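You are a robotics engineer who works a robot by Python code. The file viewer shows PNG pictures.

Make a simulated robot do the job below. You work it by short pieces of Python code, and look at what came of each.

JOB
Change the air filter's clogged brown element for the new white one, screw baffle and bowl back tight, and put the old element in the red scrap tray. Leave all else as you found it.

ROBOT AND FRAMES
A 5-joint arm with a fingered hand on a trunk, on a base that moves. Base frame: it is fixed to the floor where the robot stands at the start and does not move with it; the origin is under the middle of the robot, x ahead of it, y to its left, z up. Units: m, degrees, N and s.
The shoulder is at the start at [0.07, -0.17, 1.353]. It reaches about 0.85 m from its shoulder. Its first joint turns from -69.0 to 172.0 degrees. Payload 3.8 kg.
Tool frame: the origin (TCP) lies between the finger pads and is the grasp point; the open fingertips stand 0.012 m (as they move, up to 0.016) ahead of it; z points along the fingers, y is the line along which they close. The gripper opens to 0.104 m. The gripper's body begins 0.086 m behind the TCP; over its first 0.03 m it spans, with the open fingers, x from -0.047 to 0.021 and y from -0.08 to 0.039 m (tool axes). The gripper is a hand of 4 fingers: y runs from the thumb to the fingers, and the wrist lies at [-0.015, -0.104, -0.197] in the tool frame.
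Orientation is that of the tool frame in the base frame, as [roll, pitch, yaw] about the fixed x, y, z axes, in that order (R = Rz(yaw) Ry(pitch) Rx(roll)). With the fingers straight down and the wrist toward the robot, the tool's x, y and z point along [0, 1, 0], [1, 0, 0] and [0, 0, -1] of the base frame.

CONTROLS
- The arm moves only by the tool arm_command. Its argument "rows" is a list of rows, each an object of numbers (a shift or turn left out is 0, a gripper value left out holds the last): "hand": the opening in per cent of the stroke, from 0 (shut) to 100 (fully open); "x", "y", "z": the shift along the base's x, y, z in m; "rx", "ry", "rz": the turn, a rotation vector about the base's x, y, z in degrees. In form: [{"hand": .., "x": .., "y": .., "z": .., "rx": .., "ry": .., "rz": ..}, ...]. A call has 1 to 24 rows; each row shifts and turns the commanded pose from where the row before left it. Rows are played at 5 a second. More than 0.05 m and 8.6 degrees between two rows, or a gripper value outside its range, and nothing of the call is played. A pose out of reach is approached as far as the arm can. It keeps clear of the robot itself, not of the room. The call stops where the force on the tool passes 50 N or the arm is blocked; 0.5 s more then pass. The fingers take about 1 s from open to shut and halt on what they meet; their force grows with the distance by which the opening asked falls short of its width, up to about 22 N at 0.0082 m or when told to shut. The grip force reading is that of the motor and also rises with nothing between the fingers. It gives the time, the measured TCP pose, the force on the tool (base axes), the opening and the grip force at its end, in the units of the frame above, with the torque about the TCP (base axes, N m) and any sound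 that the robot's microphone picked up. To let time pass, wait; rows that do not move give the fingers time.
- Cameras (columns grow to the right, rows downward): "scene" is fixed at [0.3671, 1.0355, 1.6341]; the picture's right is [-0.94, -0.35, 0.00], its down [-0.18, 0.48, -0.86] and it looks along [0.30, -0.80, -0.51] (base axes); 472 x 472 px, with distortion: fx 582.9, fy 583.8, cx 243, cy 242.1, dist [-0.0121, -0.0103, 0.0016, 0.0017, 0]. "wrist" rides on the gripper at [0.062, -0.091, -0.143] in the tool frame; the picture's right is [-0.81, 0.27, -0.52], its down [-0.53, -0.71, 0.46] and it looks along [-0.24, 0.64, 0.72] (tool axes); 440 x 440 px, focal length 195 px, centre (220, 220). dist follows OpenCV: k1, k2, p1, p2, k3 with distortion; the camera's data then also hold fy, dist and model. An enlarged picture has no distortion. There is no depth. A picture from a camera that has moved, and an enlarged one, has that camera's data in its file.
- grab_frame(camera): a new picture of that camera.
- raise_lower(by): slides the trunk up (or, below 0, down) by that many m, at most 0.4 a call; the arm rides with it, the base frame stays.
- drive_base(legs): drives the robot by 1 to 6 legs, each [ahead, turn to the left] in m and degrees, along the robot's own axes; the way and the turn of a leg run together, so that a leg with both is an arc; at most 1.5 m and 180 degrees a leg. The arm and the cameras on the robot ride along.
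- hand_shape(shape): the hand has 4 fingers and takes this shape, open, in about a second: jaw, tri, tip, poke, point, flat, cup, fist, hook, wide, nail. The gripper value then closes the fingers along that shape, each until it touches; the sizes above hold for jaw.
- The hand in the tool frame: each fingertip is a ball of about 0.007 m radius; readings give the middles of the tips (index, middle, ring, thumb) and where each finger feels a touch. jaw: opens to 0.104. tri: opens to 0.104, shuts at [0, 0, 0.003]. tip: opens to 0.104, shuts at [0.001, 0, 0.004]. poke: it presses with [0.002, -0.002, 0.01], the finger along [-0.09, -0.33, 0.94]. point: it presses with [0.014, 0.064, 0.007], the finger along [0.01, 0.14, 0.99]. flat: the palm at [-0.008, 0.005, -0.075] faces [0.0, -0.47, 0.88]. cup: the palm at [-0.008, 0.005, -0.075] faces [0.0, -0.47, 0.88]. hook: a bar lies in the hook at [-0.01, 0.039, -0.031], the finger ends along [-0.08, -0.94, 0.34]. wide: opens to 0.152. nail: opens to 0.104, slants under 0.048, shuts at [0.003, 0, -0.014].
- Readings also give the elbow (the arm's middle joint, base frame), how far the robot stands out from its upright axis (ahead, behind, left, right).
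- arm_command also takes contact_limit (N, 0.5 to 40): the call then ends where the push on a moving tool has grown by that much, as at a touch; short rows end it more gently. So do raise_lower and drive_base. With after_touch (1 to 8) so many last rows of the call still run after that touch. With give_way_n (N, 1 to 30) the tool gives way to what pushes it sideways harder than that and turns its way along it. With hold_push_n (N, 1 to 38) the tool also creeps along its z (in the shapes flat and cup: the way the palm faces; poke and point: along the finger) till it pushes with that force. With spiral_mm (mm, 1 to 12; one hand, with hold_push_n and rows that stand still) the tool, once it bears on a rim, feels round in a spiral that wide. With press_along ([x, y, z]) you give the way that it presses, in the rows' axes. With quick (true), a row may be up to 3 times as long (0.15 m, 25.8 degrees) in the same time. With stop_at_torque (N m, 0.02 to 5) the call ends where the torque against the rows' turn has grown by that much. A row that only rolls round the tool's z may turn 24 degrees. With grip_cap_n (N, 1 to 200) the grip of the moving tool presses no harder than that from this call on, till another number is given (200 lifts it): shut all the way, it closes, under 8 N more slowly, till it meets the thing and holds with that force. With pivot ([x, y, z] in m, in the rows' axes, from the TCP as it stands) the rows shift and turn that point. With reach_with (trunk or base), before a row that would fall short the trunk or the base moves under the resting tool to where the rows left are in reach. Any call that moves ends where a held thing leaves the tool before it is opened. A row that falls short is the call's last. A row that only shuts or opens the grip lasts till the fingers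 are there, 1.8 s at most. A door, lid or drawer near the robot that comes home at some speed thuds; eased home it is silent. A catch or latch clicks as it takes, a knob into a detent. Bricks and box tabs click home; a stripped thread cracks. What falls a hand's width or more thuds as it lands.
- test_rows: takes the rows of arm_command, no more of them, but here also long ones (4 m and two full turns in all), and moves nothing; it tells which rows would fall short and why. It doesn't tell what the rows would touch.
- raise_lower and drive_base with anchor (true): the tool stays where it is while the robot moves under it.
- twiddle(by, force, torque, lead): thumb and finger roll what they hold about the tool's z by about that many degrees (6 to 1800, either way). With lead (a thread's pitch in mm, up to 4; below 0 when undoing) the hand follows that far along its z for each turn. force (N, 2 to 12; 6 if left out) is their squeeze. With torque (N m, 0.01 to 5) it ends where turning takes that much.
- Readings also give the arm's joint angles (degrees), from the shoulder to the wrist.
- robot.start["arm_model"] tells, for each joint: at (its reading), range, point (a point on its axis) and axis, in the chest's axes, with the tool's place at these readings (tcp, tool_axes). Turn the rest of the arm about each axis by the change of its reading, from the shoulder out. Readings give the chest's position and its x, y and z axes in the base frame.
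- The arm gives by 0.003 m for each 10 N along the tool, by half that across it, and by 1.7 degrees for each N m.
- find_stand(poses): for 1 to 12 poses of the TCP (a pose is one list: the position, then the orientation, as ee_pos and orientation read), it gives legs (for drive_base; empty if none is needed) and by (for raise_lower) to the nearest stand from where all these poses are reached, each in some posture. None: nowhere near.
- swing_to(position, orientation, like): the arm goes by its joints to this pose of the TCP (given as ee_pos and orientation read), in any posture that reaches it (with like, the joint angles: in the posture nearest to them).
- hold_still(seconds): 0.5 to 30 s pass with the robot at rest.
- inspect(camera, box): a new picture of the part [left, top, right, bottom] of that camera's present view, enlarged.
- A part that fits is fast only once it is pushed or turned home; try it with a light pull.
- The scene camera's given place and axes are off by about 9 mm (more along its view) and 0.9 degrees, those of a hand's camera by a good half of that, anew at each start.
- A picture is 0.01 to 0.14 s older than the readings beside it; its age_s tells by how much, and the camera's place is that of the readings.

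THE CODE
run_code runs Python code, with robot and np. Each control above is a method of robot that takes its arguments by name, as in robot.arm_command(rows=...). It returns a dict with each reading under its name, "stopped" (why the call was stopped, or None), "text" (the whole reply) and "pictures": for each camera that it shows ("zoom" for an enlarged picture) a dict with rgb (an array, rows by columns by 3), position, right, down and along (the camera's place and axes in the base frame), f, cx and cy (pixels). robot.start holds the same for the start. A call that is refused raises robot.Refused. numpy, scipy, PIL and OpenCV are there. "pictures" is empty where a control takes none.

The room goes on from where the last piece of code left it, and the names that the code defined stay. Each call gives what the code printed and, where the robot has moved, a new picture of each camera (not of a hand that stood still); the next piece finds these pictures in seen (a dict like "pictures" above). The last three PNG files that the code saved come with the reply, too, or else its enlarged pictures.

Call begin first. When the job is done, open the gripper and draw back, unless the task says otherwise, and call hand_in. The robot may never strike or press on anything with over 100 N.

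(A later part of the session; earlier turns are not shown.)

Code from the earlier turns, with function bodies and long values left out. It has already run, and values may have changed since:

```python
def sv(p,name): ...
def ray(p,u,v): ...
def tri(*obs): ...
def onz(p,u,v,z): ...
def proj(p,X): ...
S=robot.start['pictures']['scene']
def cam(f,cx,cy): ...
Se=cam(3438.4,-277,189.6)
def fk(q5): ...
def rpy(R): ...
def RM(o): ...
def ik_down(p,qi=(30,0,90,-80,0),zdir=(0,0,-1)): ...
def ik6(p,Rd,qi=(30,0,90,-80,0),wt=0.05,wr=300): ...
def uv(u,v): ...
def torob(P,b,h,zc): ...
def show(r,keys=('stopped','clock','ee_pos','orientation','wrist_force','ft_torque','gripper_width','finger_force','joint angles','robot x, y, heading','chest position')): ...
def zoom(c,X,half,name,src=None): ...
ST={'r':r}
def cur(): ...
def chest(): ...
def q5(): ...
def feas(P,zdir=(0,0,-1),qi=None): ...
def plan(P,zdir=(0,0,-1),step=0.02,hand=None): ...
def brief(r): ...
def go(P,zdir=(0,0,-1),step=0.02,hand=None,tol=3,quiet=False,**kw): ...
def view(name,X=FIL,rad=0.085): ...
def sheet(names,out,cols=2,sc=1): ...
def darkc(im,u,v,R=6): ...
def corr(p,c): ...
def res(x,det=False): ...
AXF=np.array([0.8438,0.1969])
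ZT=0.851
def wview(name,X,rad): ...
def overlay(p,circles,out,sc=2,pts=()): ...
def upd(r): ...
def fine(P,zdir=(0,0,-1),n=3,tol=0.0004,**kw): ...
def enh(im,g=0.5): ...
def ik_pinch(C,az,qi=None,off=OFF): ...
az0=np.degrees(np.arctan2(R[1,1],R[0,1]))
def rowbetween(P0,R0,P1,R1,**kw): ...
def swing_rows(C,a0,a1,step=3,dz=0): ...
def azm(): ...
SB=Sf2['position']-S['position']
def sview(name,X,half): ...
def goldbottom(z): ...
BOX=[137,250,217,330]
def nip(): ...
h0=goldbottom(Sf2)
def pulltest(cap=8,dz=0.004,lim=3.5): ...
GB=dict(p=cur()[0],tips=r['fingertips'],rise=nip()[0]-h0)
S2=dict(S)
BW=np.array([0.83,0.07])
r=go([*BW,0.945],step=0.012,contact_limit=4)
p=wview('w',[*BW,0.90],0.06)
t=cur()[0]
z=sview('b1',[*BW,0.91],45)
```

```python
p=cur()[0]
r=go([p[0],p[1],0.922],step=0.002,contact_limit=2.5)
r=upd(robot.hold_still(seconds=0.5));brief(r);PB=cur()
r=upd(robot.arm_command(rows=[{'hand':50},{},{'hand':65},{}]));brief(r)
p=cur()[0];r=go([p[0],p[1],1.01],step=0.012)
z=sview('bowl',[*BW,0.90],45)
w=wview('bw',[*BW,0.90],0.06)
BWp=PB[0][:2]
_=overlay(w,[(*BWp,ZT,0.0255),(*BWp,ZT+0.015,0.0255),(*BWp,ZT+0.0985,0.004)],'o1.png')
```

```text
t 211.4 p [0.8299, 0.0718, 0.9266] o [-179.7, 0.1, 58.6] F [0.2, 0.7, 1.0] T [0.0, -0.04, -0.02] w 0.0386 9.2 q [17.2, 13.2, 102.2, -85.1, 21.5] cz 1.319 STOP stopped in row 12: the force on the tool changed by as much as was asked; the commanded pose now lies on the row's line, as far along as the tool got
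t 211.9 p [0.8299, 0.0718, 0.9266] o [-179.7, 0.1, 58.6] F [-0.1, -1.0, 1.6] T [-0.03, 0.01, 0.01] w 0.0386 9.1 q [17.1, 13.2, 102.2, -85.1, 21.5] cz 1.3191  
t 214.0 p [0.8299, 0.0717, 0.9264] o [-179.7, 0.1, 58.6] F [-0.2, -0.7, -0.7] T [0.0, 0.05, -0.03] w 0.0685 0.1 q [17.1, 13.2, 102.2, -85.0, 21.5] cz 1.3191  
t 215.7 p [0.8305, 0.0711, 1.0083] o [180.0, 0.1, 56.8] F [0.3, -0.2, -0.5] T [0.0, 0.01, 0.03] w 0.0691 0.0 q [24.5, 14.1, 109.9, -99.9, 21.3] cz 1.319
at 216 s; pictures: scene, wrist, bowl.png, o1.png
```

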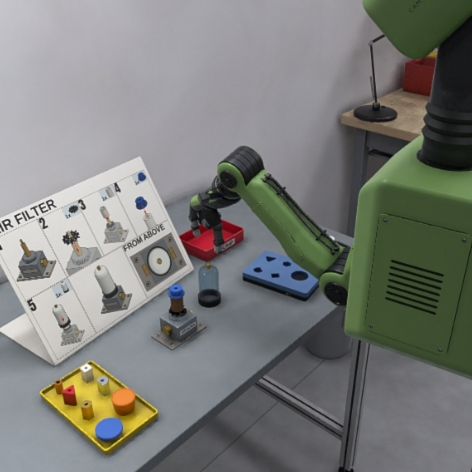

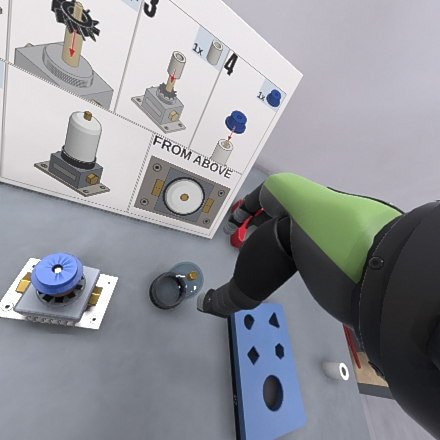

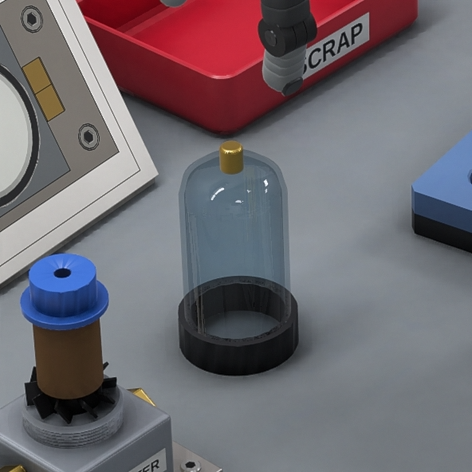

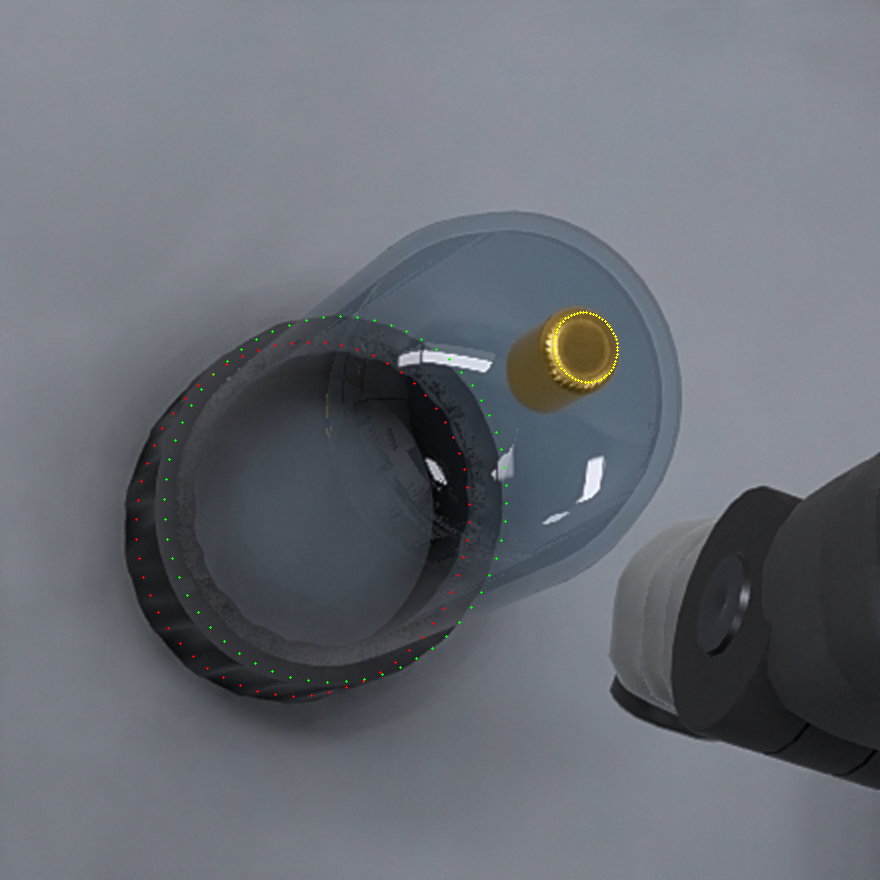

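```python
def sbox(box=BOX):
    z=dict(robot.inspect(camera='scene',box=box)['pictures']['zoom']);z['position']=z['position']+SB;return z
REF_BAF=sbox();sv(REF_BAF,'ref.png')
r=go([*AXF,1.01],hand=42)
fine([*AXF,0.99])
r=go([*AXF,0.962],step=0.005,contact_limit=3);r=fine([*AXF,0.962],contact_limit=3)
r=upd(robot.arm_command(rows=[{'hand':0},{},{}],grip_cap_n=6));brief(r);print(r['fingertips'],r.get('touch'),r['mean force'])
sv(sbox(),'b1.png');sv(wview('w',[*AXF,0.955],0.04),'w.png')
```

```text
t 217.6 p [0.8439, 0.194, 1.0092] o [179.8, 0.2, 83.6] F [-0.5, 0.7, 0.4] T [0.02, 0.0, 0.02] w 0.0433 0.0 q [23.5, -2.1, 113.6, -100.1, -3.4] cz 1.3191  
t 221.2 p [0.8439, 0.1987, 0.991] o [180.0, -0.3, 83.7] F [0.1, 0.0, -0.6] T [0.02, 0.0, -0.02] w 0.0433 0.2 q [21.4, -2.4, 112.2, -96.5, -3.5] cz 1.3191  
t 222.8 p [0.8451, 0.1963, 0.962] o [179.8, 0.0, 83.5] F [0.2, -0.1, 0.6] T [-0.01, 0.01, 0.02] w 0.0433 0.0 q [18.9, -2.2, 109.4, -91.3, -3.5] cz 1.3191  
t 226.7 p [0.8444, 0.1971, 0.9636] o [-179.8, -0.1, 83.4] F [-0.3, -0.7, 0.5] T [-0.02, -0.01, 0.0] w 0.0433 0.0 q [18.9, -2.2, 109.8, -91.8, -3.5] cz 1.3191  
t 228.8 p [0.8431, 0.1961, 0.9638] o [-179.9, -0.1, 83.3] F [0.4, 0.2, -0.4] T [-0.02, 0.01, -0.07] w 0.0214 5.7 q [18.9, -2.1, 109.7, -91.7, -3.4] cz 1.3191  
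[[0.0011, 0.0167, 0.004], [-0.0075, -0.0039, -0.0554], [-0.0252, -0.0069, -0.0641], [0.0003, -0.0181, 0.0032]] [[0.001, 0.0124, 0.0041], None, None, [-0.0015, -0.0129, 0.0032]] [0.56, 0.06, -0.16]
at 229 s; pictures: scene, wrist, ref.png, b1.png, w.png
```

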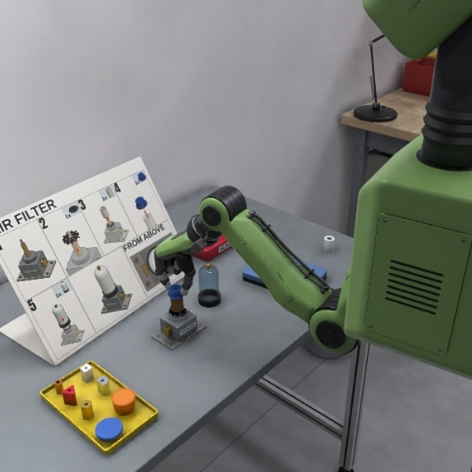

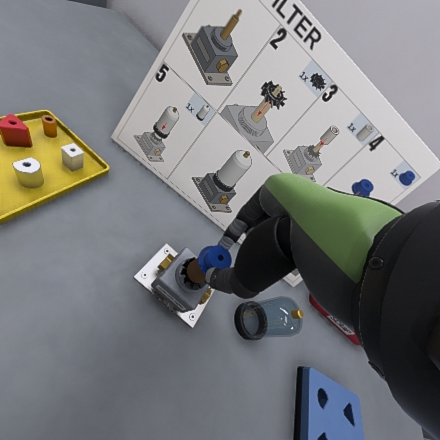

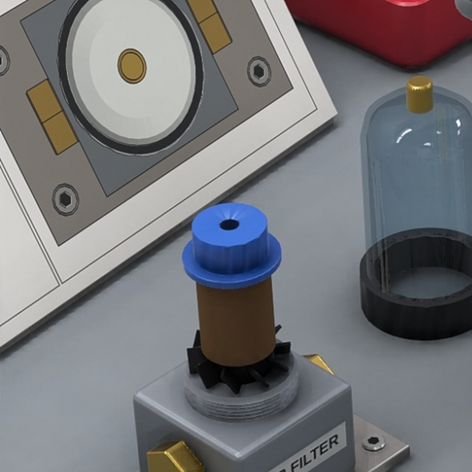

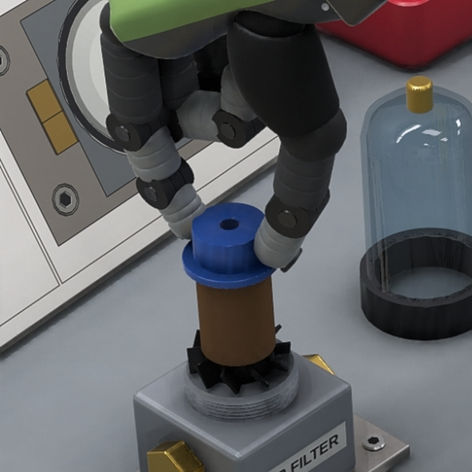

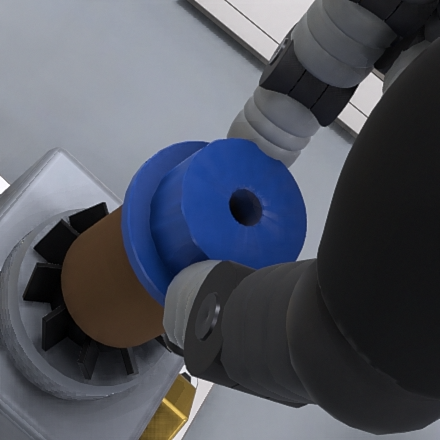

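```python
def hole(z,v0=224):
    return darkc(z['rgb'][...,2:3],229,v0,R=13)
hb0=hole(REF_BAF);PXMM=proj(REF_BAF,[*AXF,0.96])[1]-proj(REF_BAF,[*AXF,0.961])[1];print(hb0,PXMM)
def bafrise(guess=0):
    z=sbox();u,v=hole(z,224-guess*PXMM);return round((hb0[1]-v)/PXMM,2),round((u-hb0[0])/3,2),z
r=upd(robot.twiddle(by=-90,force=6));print(r['text']);print(bafrise()[:2])
```

```text
(np.float64(229.0079025110783), np.float64(224.30310192023634)) 2.4102690649736473
clock: 233.8
ee_pos: [0.8427, 0.1962, 0.9639]
orientation: [-179.9, 0.0, 83.4]
wrist_force: [0.8, 0.5, -0.3]
ft_torque: [0.01, 0.0, -0.01]
gripper_width: 0.0227
finger_force: 0.0
shape: tip
fingertips: [[0.0094, 0.0181, 0.0047], [-0.0086, -0.0032, -0.0471], [-0.0251, -0.008, -0.0577], [-0.0089, -0.02, 0.0027]]
joint angles: [18.9, -2.1, 0.0, 109.8, 0.0, -91.7, -3.5]
elbow: [0.502, 0.2373, 1.0068]
trunk travel left (down, up): [-0.771, 0.169]
robot x, y, heading: [0.3229, 0.4301, -9.9]
stands out: [0.596, 0.272, 0.309, 0.309]
chest position: [0.3243, 0.4284, 1.3191]
chest axes: [[0.9849, -0.1734, -0.0001], [0.1734, 0.9849, 0.0001], [0.0001, -0.0001, 1.0]]
fingers rolled: -63.0
strokes: 2
stopped: it turns too hard, or the strokes slip, at about 0.16 N m
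(np.float64(-0.0), np.float64(-0.03))
at 234 s; pictures: scene, wrist, 244_zoom.png
```

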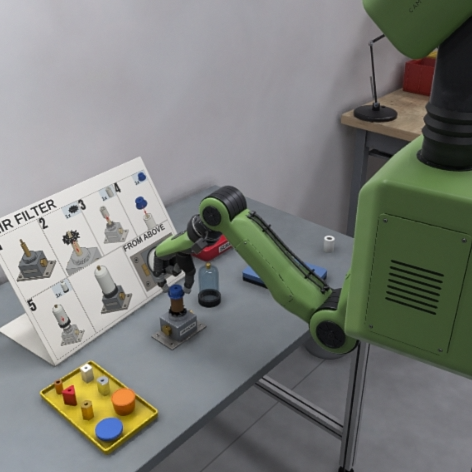

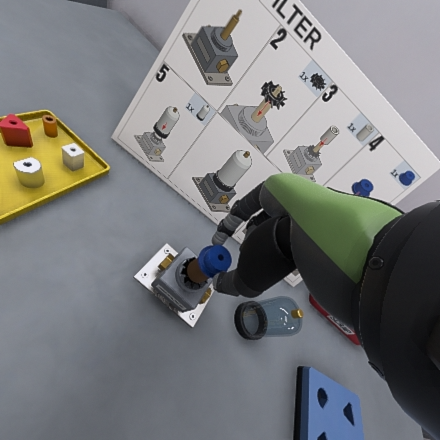

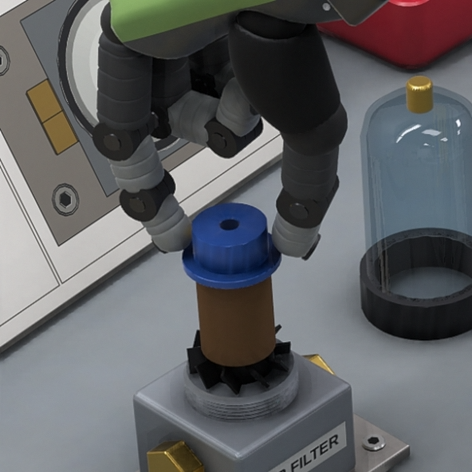

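```python
r=upd(robot.arm_command(rows=[{'hand':32},{}]));brief(r);print(r['fingertips'])
r=upd(robot.twiddle(by=-120,force=12));print(r['text']);x=bafrise();print(x[:2]);sv(x[2],'b1.png')
```

```text
t 239.3 p [0.8427, 0.1962, 0.9641] o [-179.9, 0.0, 83.4] F [0.4, 0.3, -0.1] T [0.03, -0.01, 0.01] w 0.0288 0.0 q [18.9, -2.1, 109.8, -91.7, -3.5] cz 1.3191  
[[0.0011, 0.0231, 0.005], [-0.0089, -0.0045, -0.0473], [-0.0244, -0.0077, -0.056], [0.0001, -0.0238, 0.0033]]
clock: 246.4
ee_pos: [0.8427, 0.1962, 0.9639]
orientation: [-179.9, 0.0, 83.4]
wrist_force: [-0.1, -0.5, -0.1]
mean force: [1.31, 0.03, 0.02]
ft_torque: [0.01, -0.04, 0.02]
gripper_width: 0.0231
finger_force: 0.1
shape: tip
fingertips: [[0.0088, 0.0191, 0.0046], [-0.0096, -0.0043, -0.0511], [-0.0246, -0.0067, -0.0589], [-0.0079, -0.02, 0.0027]]
joint angles: [18.9, -2.1, 0.0, 109.8, 0.0, -91.7, -3.5]
elbow: [0.5026, 0.2392, 1.0088]
trunk travel left (down, up): [-0.771, 0.169]
robot x, y, heading: [0.3229, 0.4301, -9.9]
stands out: [0.596, 0.272, 0.309, 0.309]
chest position: [0.3243, 0.4284, 1.3191]
chest axes: [[0.9849, -0.1733, -0.0002], [0.1733, 0.9849, 0.0001], [0.0001, -0.0001, 1.0]]
fingers rolled: -64.0
strokes: 2
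stopped: it turns too hard, or the strokes slip, at about 0.17 N m
(np.float64(0.01), np.float64(-0.04))
at 246 s; pictures: scene, wrist, b1.png
```

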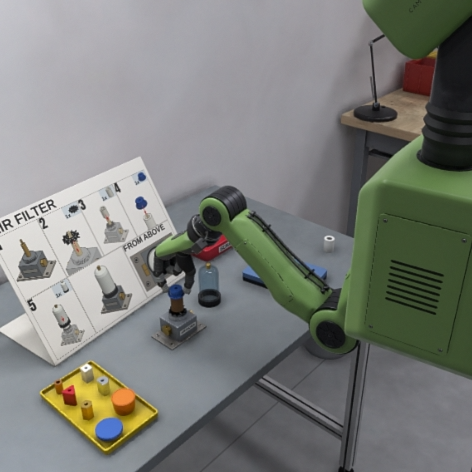

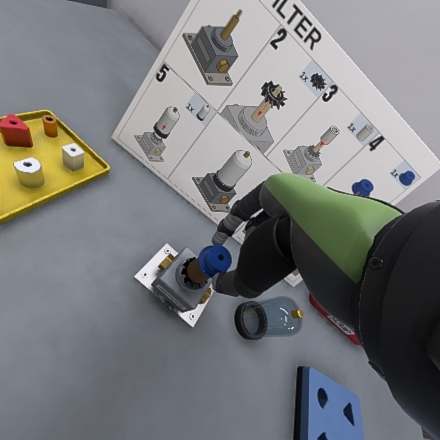

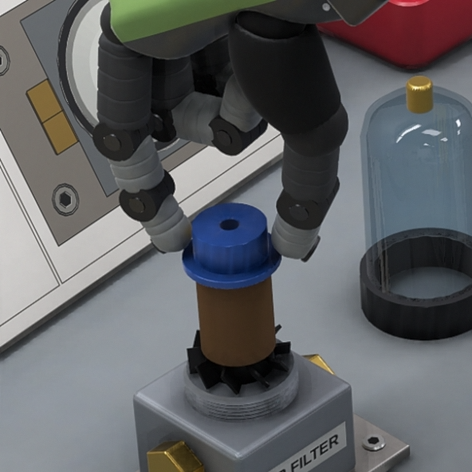

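```python
r=upd(robot.arm_command(rows=[{'hand':32,'z':-0.0005},{}],grip_cap_n=200));brief(r);print(r['fingertips'])
r=upd(robot.twiddle(by=-120,force=12));print(r['text']);x=bafrise();print(x[:2]);sv(x[2],'b1.png')
```

```text
t 247.2 p [0.8427, 0.1962, 0.9641] o [-179.9, -0.1, 83.4] F [0.3, -0.4, 0.0] T [-0.01, -0.01, -0.01] w 0.0321 0.1 q [18.9, -2.1, 109.8, -91.7, -3.5] cz 1.3191  
[[-0.0001, 0.024, 0.0037], [-0.0084, -0.0042, -0.0472], [-0.0253, -0.0065, -0.0561], [-0.0002, -0.0249, 0.0029]]
clock: 254.5
ee_pos: [0.8437, 0.1962, 0.9643]
orientation: [-179.9, -0.1, 83.4]
wrist_force: [-1.0, 0.1, -0.5]
mean force: [0.61, -0.86, -0.07]
ft_torque: [0.01, -0.01, -0.03]
gripper_width: 0.0248
finger_force: 0.1
shape: tip
fingertips: [[0.0085, 0.0195, 0.0041], [-0.0077, -0.0027, -0.0522], [-0.0249, -0.0066, -0.059], [-0.0104, -0.0193, 0.0029]]
joint angles: [18.9, -2.2, 0.0, 109.8, 0.0, -91.7, -3.5]
elbow: [0.5026, 0.2392, 1.0088]
trunk travel left (down, up): [-0.771, 0.169]
robot x, y, heading: [0.3229, 0.4301, -9.9]
stands out: [0.597, 0.272, 0.309, 0.309]
chest position: [0.3243, 0.4285, 1.3191]
chest axes: [[0.9848, -0.1737, 0.0], [0.1737, 0.9848, 0.0001], [0.0, -0.0001, 1.0]]
fingers rolled: -37.0
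strokes: 2
stopped: it turns too hard, or the strokes slip, at about 0.23 N m
(np.float64(-0.0), np.float64(-0.05))
at 255 s; pictures: scene, wrist, b1.png
```

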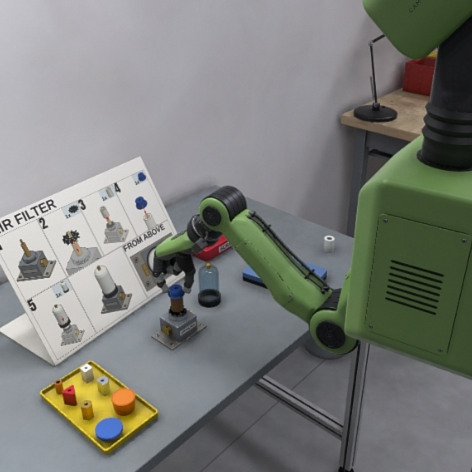

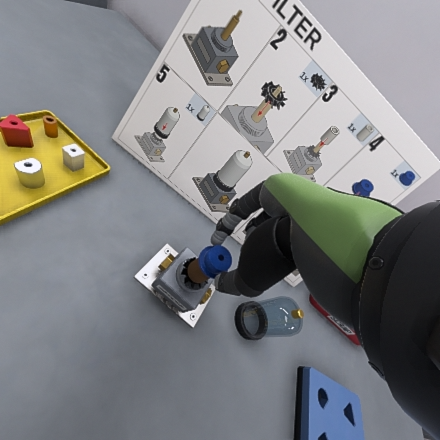

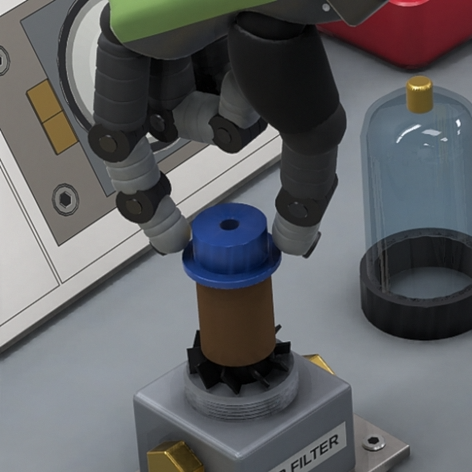

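```python
def stroke(C,a0,a1,opening,st=3,tmax=1.2,cap=200,back=True,log=True):
    # a0,a1 relative to az0; hand assumed at neutral
    r=upd(robot.arm_command(rows=[{'hand':opening}],grip_cap_n=cap))
    r=upd(robot.arm_command(rows=swing_rows(C,az0,az0+a0)+[{},{}]));brief(r)
    r=upd(robot.arm_command(rows=[{'hand':0},{},{}]));print(r['finger_force'],r['fingertips'][0],r['fingertips'][3],r.get('touch'))
    a=a0;sg=np.sign(a1-a0)
    while (a1-a)*sg>0.1:
        r=upd(robot.arm_command(rows=swing_rows(C,az0+a,az0+a+sg*st,1.5)+[{},{}]));a+=sg*st
        if log: print(round(a),round(azm()-az0,1),'F',r.get('mean force'),'T',r['ft_torque'],r['finger_force'],r['fingertips'][0],r['fingertips'][3],r['stopped'],[l for l in r['text'].split('\n') if 'sound' in l or 'heard' in l])
        if r['stopped'] or abs(r['ft_torque'][2])>tmax or np.linalg.norm(r['wrist_force'])>15: break
    if back:
        r=upd(robot.arm_command(rows=[{'hand':opening},{}]))
        r=upd(robot.arm_command(rows=swing_rows(C,az0+a,az0)+[{},{}]));brief(r)
    return a
CF=np.array([*AXF,0.959])
r=upd(robot.arm_command(rows=[{'hand':34,'z':-0.001},{}]))
stroke(CF,-15,18,34)
x=bafrise();print(x[:2]);sv(x[2],'b1.png')
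```

```text
t 256.9 p [0.8441, 0.1961, 0.9611] o [-179.9, -9.9, 68.4] F [-0.3, 0.3, 0.4] T [-0.06, 0.02, 0.01] w 0.0342 0.0 q [16.9, -0.9, 111.0, -89.8, 14.9] cz 1.3191  
13.2 [0.0, 0.0165, 0.0034] [-0.0002, -0.0175, 0.0028] [[-0.001, 0.0138, 0.0047], None, None, [0.0006, -0.0121, 0.0032]]
-12 -11.8 F [0.06, 3.57, 0.6] T [0.09, -0.17, 0.18] 22.0 [0.0053, 0.016, 0.0034] [-0.0037, -0.0168, 0.0017] None []
-9 -8.1 F [2.36, 8.7, 0.51] T [0.05, -0.2, 0.41] 22.1 [-0.0004, 0.0157, 0.0034] [-0.0002, -0.0163, 0.0033] None []
-6 -5.2 F [3.21, 7.5, 0.09] T [0.03, -0.14, 0.35] 22.1 [-0.0004, 0.0157, 0.0034] [0.0009, -0.0151, 0.003] None []
-3 -2.4 F [1.72, 5.5, -0.09] T [0.02, -0.07, 0.22] 22.4 [-0.0004, 0.0157, 0.0034] [0.0025, -0.0171, 0.0024] None []
0 0.4 F [2.34, 5.77, 0.13] T [0.01, -0.11, 0.23] 22.2 [-0.0004, 0.0157, 0.0034] [0.0027, -0.016, 0.0023] None []
3 3.4 F [1.89, 6.61, 1.07] T [0.05, -0.1, 0.14] 22.6 [-0.0004, 0.0157, 0.0034] [0.0043, -0.0162, 0.0031] None []
6 6.2 F [3.02, 5.76, 0.06] T [0.01, -0.1, 0.08] 22.2 [-0.0002, 0.0169, 0.0047] [0.0037, -0.015, 0.0031] None []
9 8.8 F [2.59, 6.66, 0.05] T [0.0, -0.12, -0.03] 22.0 [-0.0002, 0.0169, 0.0047] [0.0036, -0.0151, 0.0023] None []
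12 11.9 F [3.42, 8.04, -0.31] T [0.04, -0.11, -0.1] 22.0 [-0.0002, 0.0169, 0.0047] [0.0041, -0.0139, 0.0031] None []
15 14.7 F [0.56, 9.11, 0.63] T [0.05, -0.06, -0.21] 22.0 [-0.0002, 0.0169, 0.0047] [0.0034, -0.0139, 0.002] None []
18 17.8 F [0.37, 10.34, -0.02] T [0.07, -0.03, -0.21] 22.2 [-0.0002, 0.0169, 0.0047] [0.0034, -0.0139, 0.002] None []
t 274.1 p [0.8417, 0.1972, 0.9622] o [-180.0, 0.2, 83.8] F [-0.3, -0.1, -0.6] T [0.03, 0.0, -0.02] w 0.0384 0.1 q [18.5, -2.2, 109.9, -91.3, -3.8] cz 1.319  
(np.float64(-0.02), np.float64(-0.05))
at 274 s; pictures: scene, wrist, b1.png
```

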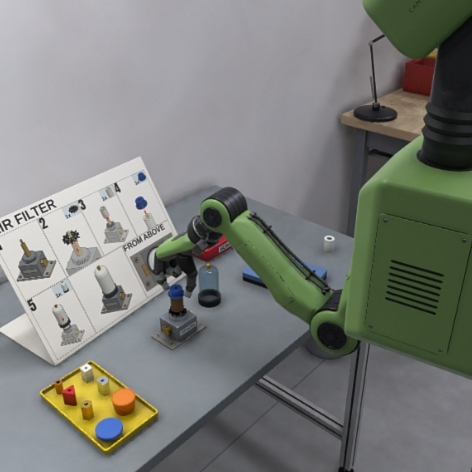

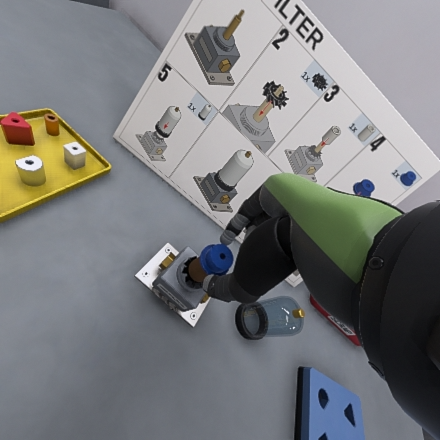

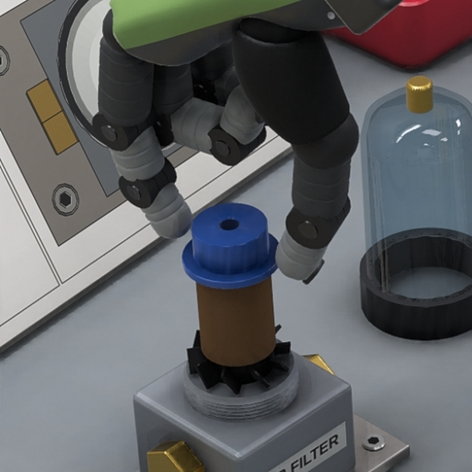

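```python
def fine(P,zdir=(0,0,-1),n=4,tol=0.0007,gain=0.55,**kw):
    P=np.array(P,float)
    for i in range(n):
        r=upd(robot.hold_still(seconds=0.5));p,R=cur()
        if np.linalg.norm(P-p)<tol: break
        g=1 if np.linalg.norm(P-p)>0.005 else gain
        r=go(p+(P-p)*g,zdir,quiet=True,**kw)
        if r['stopped']: break
    brief(r);return r
def stroke(C,a0,a1,opening,st=3,tmax=1.2,cap=200,back=True,log=True,settle=2.0,k=0.00013):
    r=upd(robot.arm_command(rows=[{'hand':opening}],grip_cap_n=cap))
    r=upd(robot.arm_command(rows=swing_rows(C,az0,az0+a0)+[{},{}]));brief(r)
    r=upd(robot.arm_command(rows=[{'hand':0},{},{}]));r=upd(robot.hold_still(seconds=settle))
    print('grip',r['finger_force'],r['fingertips'][0],r['fingertips'][3],r.get('mean force'),r['ft_torque'])
    a=a0;sg=np.sign(a1-a0);sh=np.zeros(3);T=[]
    while (a1-a)*sg>0.1:
        F=np.array(r.get('mean force') or r['wrist_force']);d=np.clip(F*k,-0.001,0.001);sh+=d
        rows=swing_rows(C,az0+a,az0+a+sg*st,1.5)
        for j,kk in enumerate('xyz'): rows[0][kk]+=float(d[j])
        r=upd(robot.arm_command(rows=rows+[{},{}]));a+=sg*st;T.append(r['ft_torque'][2])
        if log: print(round(a),round(azm()-az0,1),'F',r.get('mean force'),'T',r['ft_torque'],r['finger_force'],r['fingertips'][0],r['fingertips'][3],r['stopped'],[l for l in r['text'].split('\n') if 'sound' in l or 'heard' in l])
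        if r['stopped'] or -sg*r['ft_torque'][2]>tmax or np.linalg.norm(r['wrist_force'])>15: break
    print('shift',sh)
    if back:
        r=upd(robot.arm_command(rows=[{'hand':opening},{}]))
        rows=swing_rows(C,az0+a,az0)
        for j,kk in enumerate('xyz'): rows[0][kk]-=float(sh[j])
        r=upd(robot.arm_command(rows=rows+[{},{}]));brief(r)
    return a
fine([*AXF,0.9625])
stroke(CF,-21,27,34,st=4)
x=bafrise();print(x[:2]);sv(x[2],'b1.png')
```

```text
t 278.4 p [0.8438, 0.1959, 0.9635] o [-179.6, 0.0, 83.4] F [-0.8, -0.9, -0.1] T [0.01, -0.03, 0.02] w 0.0384 0.1 q [19.0, -2.2, 109.6, -92.0, -3.5] cz 1.319  
t 280.8 p [0.8433, 0.1967, 0.9636] o [-179.5, -14.1, 62.4] F [1.0, 0.0, -0.1] T [-0.01, -0.03, 0.01] w 0.0384 0.2 q [16.0, -0.5, 112.2, -89.5, 22.2] cz 1.319  
grip 22.5 [-0.0003, 0.0171, 0.0036] [-0.0009, -0.0161, 0.0018] [0.9, 0.38, 0.21] [-0.02, -0.02, 0.04]
-17 -16.8 F [1.89, -2.18, 0.97] T [-0.02, -0.04, -0.04] 22.0 [-0.0003, 0.0171, 0.0036] [0.0009, -0.0158, 0.0029] None []
-13 -13.1 F [0.76, -2.02, 2.23] T [-0.03, -0.07, -0.02] 22.3 [-0.0003, 0.0171, 0.0036] [0.0025, -0.0164, 0.0026] None []
-9 -9.0 F [-0.82, -1.09, 0.25] T [0.0, -0.06, -0.09] 22.0 [-0.0003, 0.0171, 0.0036] [0.0026, -0.0161, 0.0017] None []
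-5 -5.3 F [-0.88, -0.45, 0.37] T [-0.01, -0.01, -0.16] 22.4 [-0.0003, 0.0171, 0.0036] [0.003, -0.0159, 0.003] None []
-1 -1.5 F [-1.12, 1.69, 0.33] T [-0.03, -0.05, -0.22] 22.1 [-0.0003, 0.0171, 0.0036] [0.0028, -0.016, 0.002] None []
3 2.5 F [1.54, 0.81, 0.11] T [-0.02, 0.01, -0.3] 22.3 [-0.0003, 0.0171, 0.0036] [0.0021, -0.0167, 0.0031] None []
7 6.6 F [0.76, 1.29, 0.26] T [0.02, -0.07, -0.32] 22.4 [-0.0003, 0.0171, 0.0036] [0.0007, -0.0159, 0.002] None []
11 10.4 F [2.16, 2.4, 1.49] T [0.05, -0.09, -0.27] 22.2 [-0.0003, 0.0171, 0.0036] [-0.0003, -0.016, 0.002] None []
15 14.4 F [0.56, 2.25, -0.32] T [0.07, -0.11, -0.3] 22.1 [-0.0003, 0.0171, 0.0036] [-0.0016, -0.0169, 0.0022] None []
19 16.1 F None T [0.06, -0.12, -0.28] 21.9 [-0.0003, 0.0171, 0.0036] [-0.0016, -0.0169, 0.0022] None []
23 19.8 F [1.64, 0.36, 0.36] T [0.07, -0.07, -0.23] 21.8 [-0.0003, 0.0171, 0.0036] [-0.0013, -0.0161, 0.0023] None []
27 24.0 F [0.12, -0.35, 0.18] T [0.03, -0.07, -0.27] 22.0 [-0.0003, 0.0171, 0.0036] [-0.0013, -0.0161, 0.0023] None []
shift [0.001  0.0007 0.0009]
t 303.7 p [0.8433, 0.197, 0.9625] o [-179.5, -1.9, 80.6] F [-0.7, 0.0, 0.4] T [-0.02, -0.01, 0.02] w 0.0368 0.2 q [18.8, -2.0, 109.6, -91.9, -0.1] cz 1.3184  
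(np.float64(0.06), np.float64(-0.04))
at 304 s; pictures: scene, wrist, b1.png
```

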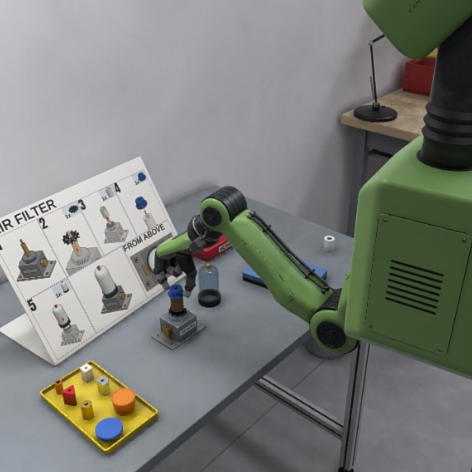

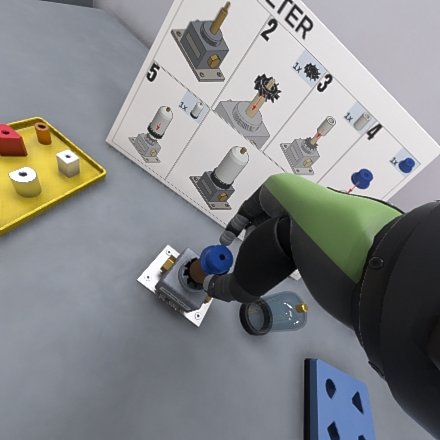

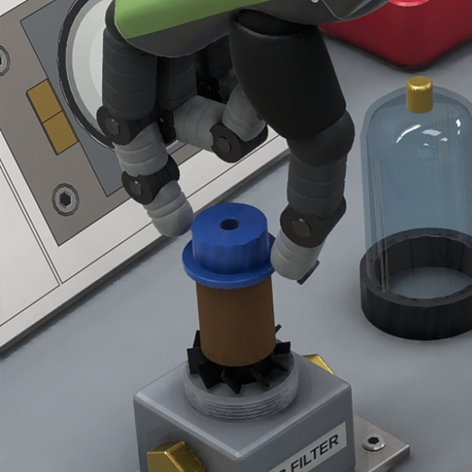

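```python
go([*AXF,0.9625]);fine([*AXF,0.9625])
stroke(CF,-21,19,34,st=5)
x=bafrise();print(x[:2])
go([*AXF,0.9625]);fine([*AXF,0.9625])
r=upd(robot.twiddle(by=-240,force=10));brief(r);print(r['fingers rolled'],r['strokes']);x=bafrise();print(x[:2]);sv(x[2],'b1.png')
```

```text
t 304.3 p [0.8429, 0.1977, 0.9609] o [-179.8, 0.0, 83.7] F [-0.3, -0.1, -0.2] T [-0.02, 0.03, -0.01] w 0.0368 0.0 q [18.8, -2.3, 109.7, -91.7, -3.7] cz 1.3184  
t 308.2 p [0.8434, 0.197, 0.9631] o [-179.7, 0.0, 83.5] F [-0.7, 0.0, -0.1] T [-0.01, -0.01, -0.03] w 0.0368 0.1 q [19.0, -2.3, 109.7, -91.9, -3.4] cz 1.3184  
t 310.4 p [0.8437, 0.1963, 0.9638] o [179.7, -14.4, 62.4] F [-0.4, 0.1, 0.5] T [-0.02, 0.04, -0.01] w 0.0368 0.0 q [15.6, -0.4, 112.4, -88.5, 22.4] cz 1.3184  
grip 22.1 [0.0004, 0.0167, 0.0036] [0.0004, -0.0168, 0.0028] [0.49, 0.52, -0.2] [-0.04, -0.04, 0.03]
-16 -16.3 F [0.62, 0.59, 1.46] T [0.0, -0.05, -0.05] 22.1 [0.0004, 0.0167, 0.0036] [0.0021, -0.0168, 0.0021] None []
-11 -11.4 F [0.24, -0.82, 1.16] T [-0.01, -0.01, -0.12] 21.8 [0.0004, 0.0167, 0.0036] [0.0018, -0.0172, 0.0014] None []
-6 -6.6 F [2.15, 1.83, 0.48] T [0.0, -0.06, -0.23] 22.0 [0.0004, 0.0167, 0.0036] [0.0031, -0.0172, 0.0015] None []
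-1 -1.6 F [1.91, 2.8, 0.18] T [0.03, -0.04, -0.22] 21.9 [0.0004, 0.0167, 0.0036] [0.0031, -0.0172, 0.0015] None []
4 3.6 F [2.15, 2.94, 0.11] T [0.03, -0.07, -0.2] 22.5 [0.0004, 0.0167, 0.0036] [-0.0001, -0.0169, 0.0026] None []
9 8.6 F [0.77, 3.78, 0.6] T [0.04, -0.06, -0.19] 22.1 [0.0008, 0.015, 0.0043] [-0.0015, -0.0181, 0.0028] None []
14 13.5 F [0.4, 3.14, -0.17] T [0.05, -0.11, -0.11] 21.7 [0.0021, 0.0146, 0.005] [-0.0029, -0.0168, 0.0028] None []
19 18.7 F [2.44, -1.22, 0.2] T [0.06, -0.07, -0.09] 22.0 [0.0021, 0.0159, 0.0037] [-0.0018, -0.0182, 0.0031] None []
shift [0.0011 0.0019 0.0005]
t 328.2 p [0.843, 0.1955, 0.9639] o [179.8, 0.1, 83.3] F [0.2, -0.6, 0.0] T [-0.01, 0.02, 0.01] w 0.0358 0.1 q [18.7, -2.1, 110.0, -91.7, -3.3] cz 1.3194  
(np.float64(0.13), np.float64(-0.05))
t 329.3 p [0.8435, 0.1967, 0.9621] o [179.9, -0.1, 83.5] F [0.1, -0.1, 0.1] T [-0.02, -0.01, -0.01] w 0.0358 0.1 q [18.7, -2.3, 109.7, -91.4, -3.4] cz 1.3194  
t 329.8 p [0.8435, 0.1966, 0.9621] o [179.9, -0.1, 83.5] F [0.1, -0.1, 0.4] T [0.03, 0.01, 0.03] w 0.0358 0.0 q [18.7, -2.3, 109.7, -91.4, -3.4] cz 1.3194  
t 349.0 p [0.8433, 0.1966, 0.962] o [179.9, -0.1, 83.5] F [1.1, -0.2, -0.5] T [-0.02, 0.03, -0.02] w 0.0306 0.0 q [18.7, -2.3, 109.7, -91.4, -3.4] cz 1.3194  
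-239.0 8
(np.float64(1.11), np.float64(-0.09))
at 349 s; pictures: scene, wrist, b1.png
```

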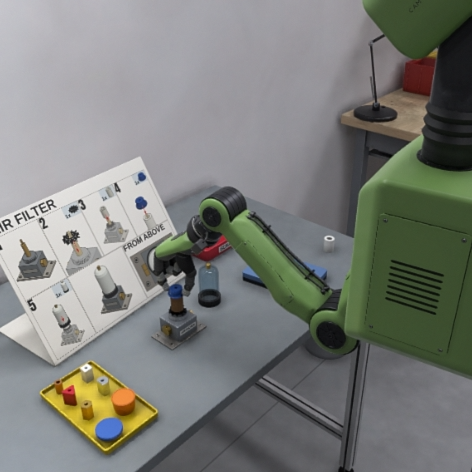

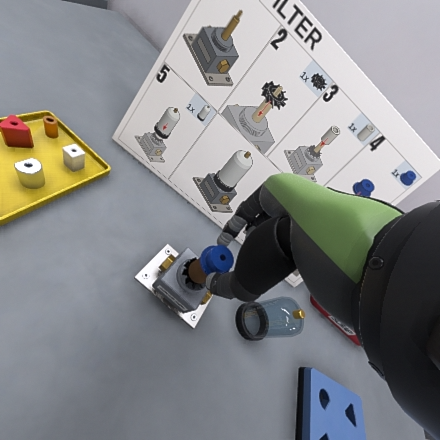

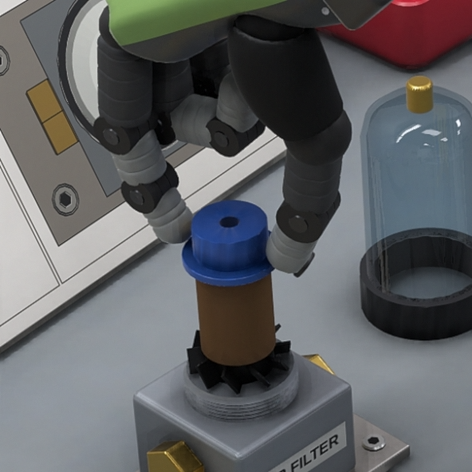

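```python
rise=1.11
for i in range(3):
    fine([*AXF,0.9625+rise/1000+0.0005])
    r=upd(robot.twiddle(by=-270,force=6));x=bafrise(rise+1);print(r['fingers rolled'],r['strokes'],r['stopped'],x[:2])
    d=x[0]-rise;rise=x[0]
    if d<0.6 or abs(x[1])>0.6: break
sv(x[2],'b1.png')
```

```text
t 352.7 p [0.8434, 0.1975, 0.9635] o [-179.6, 0.0, 83.6] F [-0.4, 0.0, -0.2] T [-0.01, -0.01, 0.0] w 0.0275 0.1 q [19.1, -2.2, 109.5, -92.0, -3.5] cz 1.3194  
-269.0 9 None (np.float64(2.12), np.float64(-0.15))
t 377.4 p [0.8458, 0.1973, 0.9644] o [-180.0, -0.1, 83.4] F [0.3, 0.0, 0.8] T [-0.01, 0.0, -0.01] w 0.0317 0.0 q [19.0, -2.2, 109.8, -91.8, -3.4] cz 1.3194  
-268.0 9 None (np.float64(3.25), np.float64(-0.21))
t 402.5 p [0.8441, 0.1973, 0.9658] o [-180.0, -0.1, 83.4] F [0.5, 1.0, 0.5] T [-0.01, -0.04, -0.03] w 0.0313 0.1 q [19.1, -2.2, 110.0, -92.1, -3.4] cz 1.3194  
-272.0 8 None (np.float64(4.22), np.float64(-0.36))
at 421 s; pictures: scene, wrist, b1.png
```

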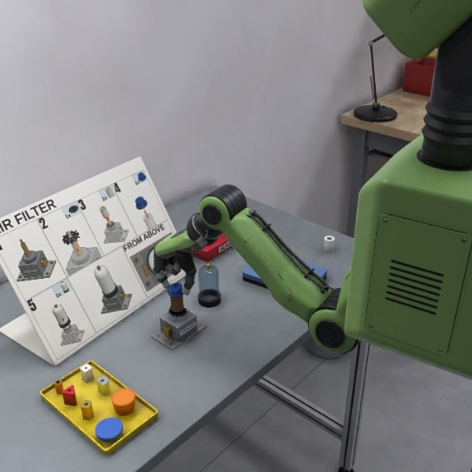

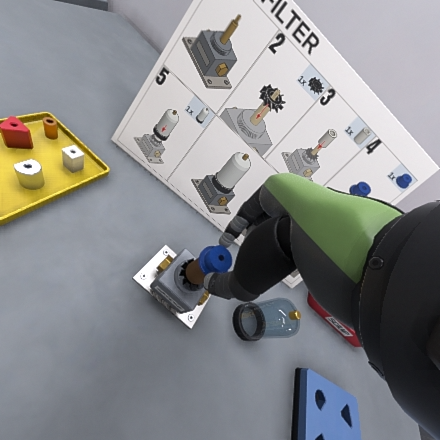

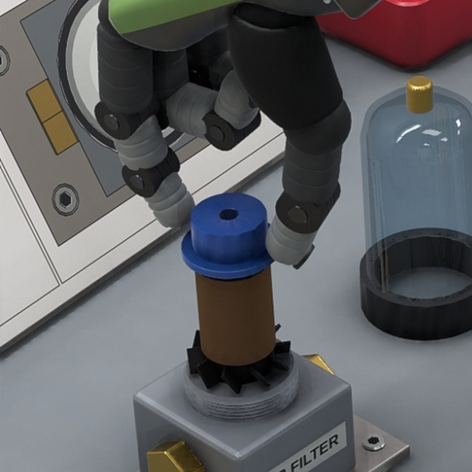

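```python
for i in range(6):
    fine([*AXF,0.9625+rise/1000])
    r=pulltest(cap=7,dz=0.003,lim=2.5);x=bafrise(rise+1);print(x[:2])
    if x[0]-rise>1.2: print('free');break
    r=upd(robot.arm_command(rows=[{'hand':32},{}]))
    fine([*AXF,0.9625+rise/1000+0.0003])
    r=upd(robot.twiddle(by=-180,force=6));x=bafrise(rise+0.7);print(r['fingers rolled'],r['strokes'],r['stopped'],x[:2]);rise=x[0]
sv(x[2],'b1.png');print(rise)
```

```text
t 425.1 p [0.8438, 0.1974, 0.9664] o [-179.8, 0.0, 83.5] F [-0.4, 0.0, 0.4] T [0.01, -0.01, -0.01] w 0.0319 0.2 q [19.3, -2.2, 109.9, -92.6, -3.4] cz 1.3194  
pull: dz 0.0033 F [-0.3, -0.7, -0.1] [-0.02, 0.26, 0.35] -0.22 None [0.0005, 0.0163, 0.0043] [-0.0005, -0.0185, 0.0028]
(np.float64(7.72), np.float64(-0.03))
free
4.22
at 428 s; pictures: scene, wrist, b1.png
```

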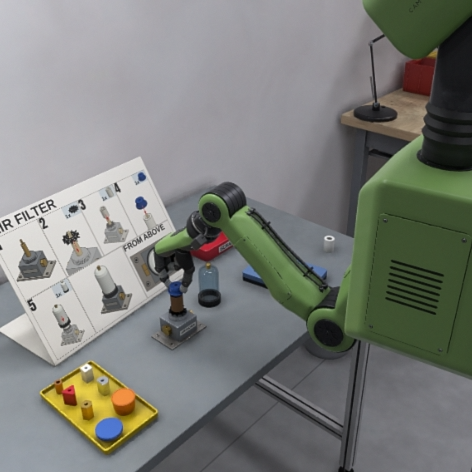

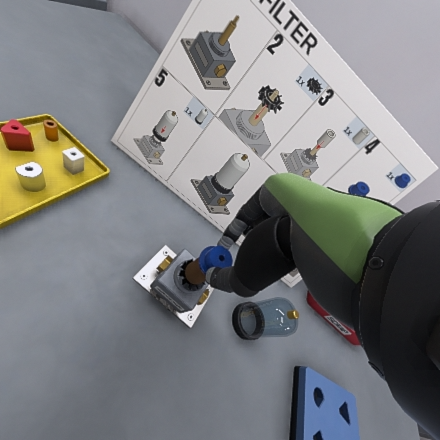

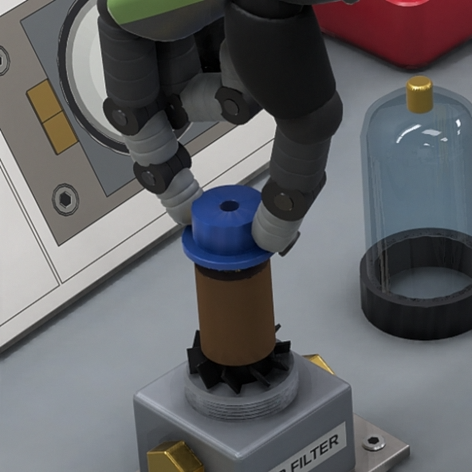

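```python
p=cur()[0];GF=dict(p=p,tips=ST['r']['fingertips']);print(GF)
r=go(p+[0,0,0.03],step=0.004,contact_limit=2.5)
sv(sbox(),'b1.png');sv(wview('w',[*AXF,0.965],0.04),'w.png')
```

```text
{'p': array([0.8443, 0.1958, 0.9697]), 'tips': [[0.0005, 0.0163, 0.0043], [-0.0098, -0.0027, -0.058], [-0.025, -0.0047, -0.0649], [-0.0005, -0.0185, 0.0028]]}
t 430.6 p [0.8437, 0.1957, 1.0007] o [179.8, -0.2, 83.4] F [0.1, -0.5, -0.7] T [0.02, -0.02, -0.02] w 0.0205 7.5 q [22.6, -2.3, 112.8, -98.2, -3.2] cz 1.3194
at 431 s; pictures: scene, wrist, b1.png, w.png
```

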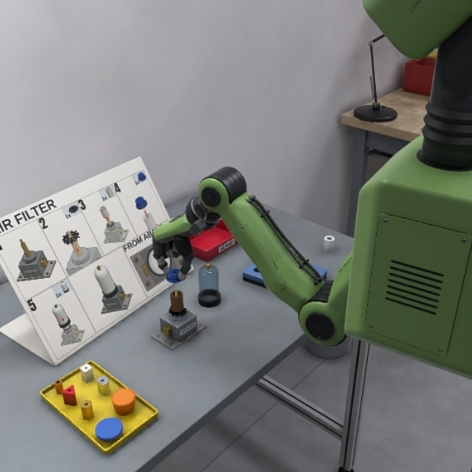

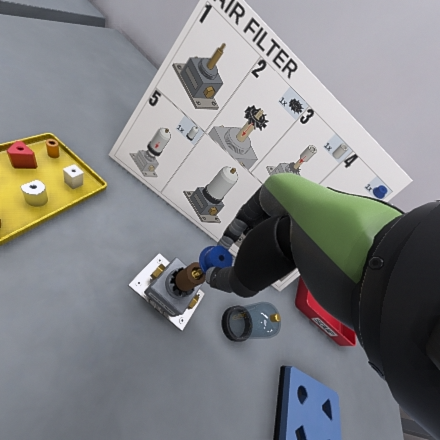

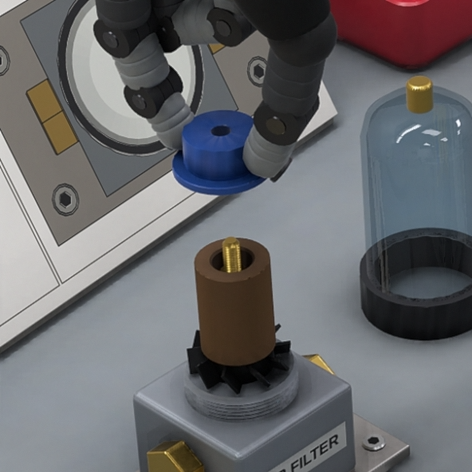

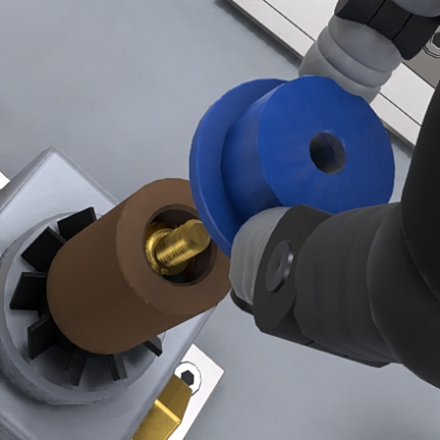

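```python
FW=np.array([0.745,0.155])
r=go([*FW,0.995],step=0.015)
rows,em,q=plan([*FW,0.86]);print(em,q,robot.test_rows(rows=rows)['text'])
r=go([*FW,0.885],step=0.015,contact_limit=4)
r=go([*FW,0.86],step=0.002,contact_limit=2.5)
r=upd(robot.hold_still(seconds=0.5));brief(r);PF=cur();print(r['fingertips'],r.get('touch'))
sview('b1',[*FW,0.87],35);sv(wview('w',[*FW,0.86],0.04),'w.png')
```

```text
t 432.7 p [0.7435, 0.1555, 0.9927] o [-179.8, -0.1, 69.0] F [0.0, 0.3, -0.1] T [-0.02, 0.0, 0.03] w 0.0208 7.1 q [9.1, 7.2, 131.9, -104.8, 12.1] cz 1.3194  
0.006923919787351806 [ -3.0448   6.2692 114.6973 -75.0802  10.4382] every row is in reach
fingertips at the last pose, as now bent (base frame): [[0.763, 0.151, 0.857], [0.742, 0.149, 0.92], [0.735, 0.134, 0.928], [0.73, 0.163, 0.858]]
t 437.4 p [0.7466, 0.1551, 0.8876] o [-179.9, 0.0, 71.4] F [0.5, -0.1, -0.8] T [0.02, 0.02, 0.0] w 0.0215 6.8 q [-1.3, 6.5, 118.9, -81.2, 10.9] cz 1.3194  
t 440.7 p [0.7447, 0.1548, 0.8642] o [179.8, 0.1, 72.1] F [0.1, 0.0, 1.0] T [-0.04, 0.01, -0.01] w 0.0208 6.9 q [-2.8, 6.3, 115.4, -75.9, 10.2] cz 1.3193 STOP stopped in row 14: the force on the tool changed by as much as was asked; the commanded pose now lies on the row's line, as far along as the tool got
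t 441.2 p [0.7447, 0.1547, 0.8642] o [179.8, 0.1, 72.1] F [-1.2, -0.4, 1.0] T [-0.02, -0.02, 0.0] w 0.0208 6.8 q [-2.8, 6.3, 115.4, -75.9, 10.2] cz 1.3194  
[[0.0005, 0.0163, 0.0043], [-0.0091, -0.0025, -0.0588], [-0.0258, -0.0035, -0.0665], [0.0013, -0.0181, 0.0022]] [[0.0012, 0.0123, 0.0041], None, None, [0.0008, -0.0133, 0.0033]]
at 441 s; pictures: scene, wrist, b1.png, w.png
```

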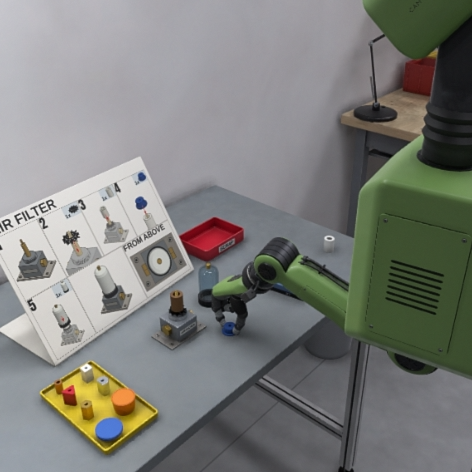

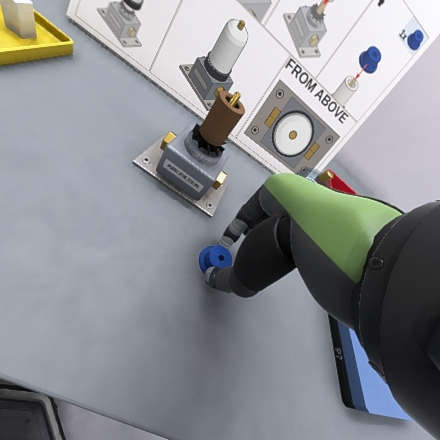

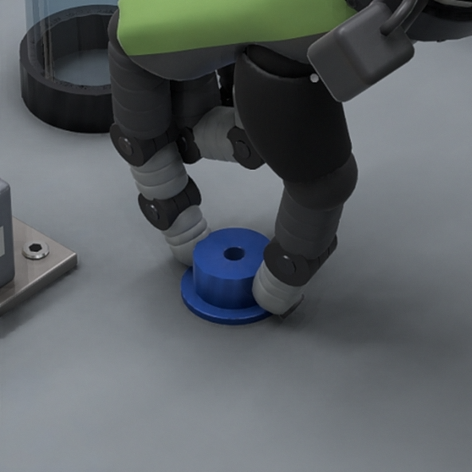

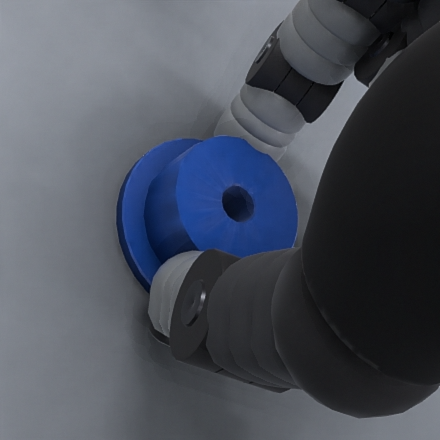

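```python
r=upd(robot.arm_command(rows=[{'hand':30},{},{'hand':42},{}]))
p=cur()[0];r=go([p[0],p[1],0.93],step=0.012)
e0=wview('e0',[*AXF,0.935],0.045);f0=wview('f0',[*FW,0.86],0.04)
_=overlay(e0,[(*AXF,0.948,0.0128),(*AXF,0.948,0.007),(*AXF,0.956,0.003),(*AXF,0.912,0.0128)],'o1.png')
r=go([0.76,0.16,1.0],step=0.015)
TR=[onz(S2,u,v,0.882) for u,v in [(214,217),(244,229),(207,253),(180,238)]];print(TR,np.mean(TR,0))
WH=onz(dict(Se,position=Se['position']+SB),232,166,ZT+0.036);print(WH)
for P in [[0.90,-0.145,0.98],[0.90,-0.145,0.90],[0.885,-0.13,0.90],[*WH[:2],0.96],[*WH[:2],0.88]]:
    rows,em,q=plan(P,step=0.04);print(P,em,q,robot.test_rows(rows=rows)['text'][:200])
z=sview('tray',[0.91,-0.16,0.87],45)
```

```text
t 444.8 p [0.7439, 0.1554, 0.9295] o [-179.8, 0.1, 70.7] F [-0.5, 0.2, -0.1] T [-0.02, 0.03, -0.02] w 0.0429 0.0 q [2.0, 6.8, 124.9, -90.6, 11.3] cz 1.3194  
t 446.3 p [0.7623, 0.1589, 1.0014] o [-179.9, 0.0, 71.3] F [-0.6, -0.8, 0.0] T [0.02, -0.01, 0.0] w 0.0429 0.0 q [12.6, 5.8, 129.2, -105.2, 9.4] cz 1.3193  
[array([ 0.9513, -0.2406,  0.882 ]), array([ 0.8513, -0.2076,  0.882 ]), array([ 0.8941, -0.0639,  0.882 ]), array([ 0.9882, -0.1059,  0.882 ])] [ 0.9212 -0.1545  0.882 ]
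[ 0.6289 -0.2324  0.887 ]
[0.9, -0.145, 0.98] 0.006934419786931693 [ 46.5874  26.325   55.9448 -72.6296  30.4126] every row is in reach
fingertips at the last pose, as now bent (base frame): [[0.916, -0.167, 0.975], [0.89, -0.145, 1.026], [0.875, -0.152, 1.034], [0.883, -0.119, 0.976]]
[0.9, -0.145, 0.9] 0.006934419786996027 [ 45.264   24.5687  42.5848 -57.1952  29.0831] every row is in reach
fingertips at the last pose, as now bent (base frame): [[0.917, -0.167, 0.895], [0.89, -0.146, 0.945], [0.875, -0.153, 0.953], [0.881, -0.12, 0.895]]
[0.885, -0.13, 0.9] 0.006934419786909229 [ 39.2568  24.7044  53.5941 -63.1346  32.5157] every row is in reach
fingertips at the last pose, as now bent (base frame): [[0.902, -0.152, 0.895], [0.875, -0.13, 0.945], [0.86, -0.137, 0.953], [0.866, -0.104, 0.895]]
Traceback (most recent call last):
  File "code47", line 10, in <module>
    rows,em,q=plan(P,step=0.04);print(P,em,q,robot.test_rows(rows=rows)['text'][:200])
                                             ~~~~~~~~~~~~~~~^^^^^^^^^^^
Refused: the rows must be a list of 1 to 24 entries
at 446 s; pictures: scene, wrist, o1.png
```

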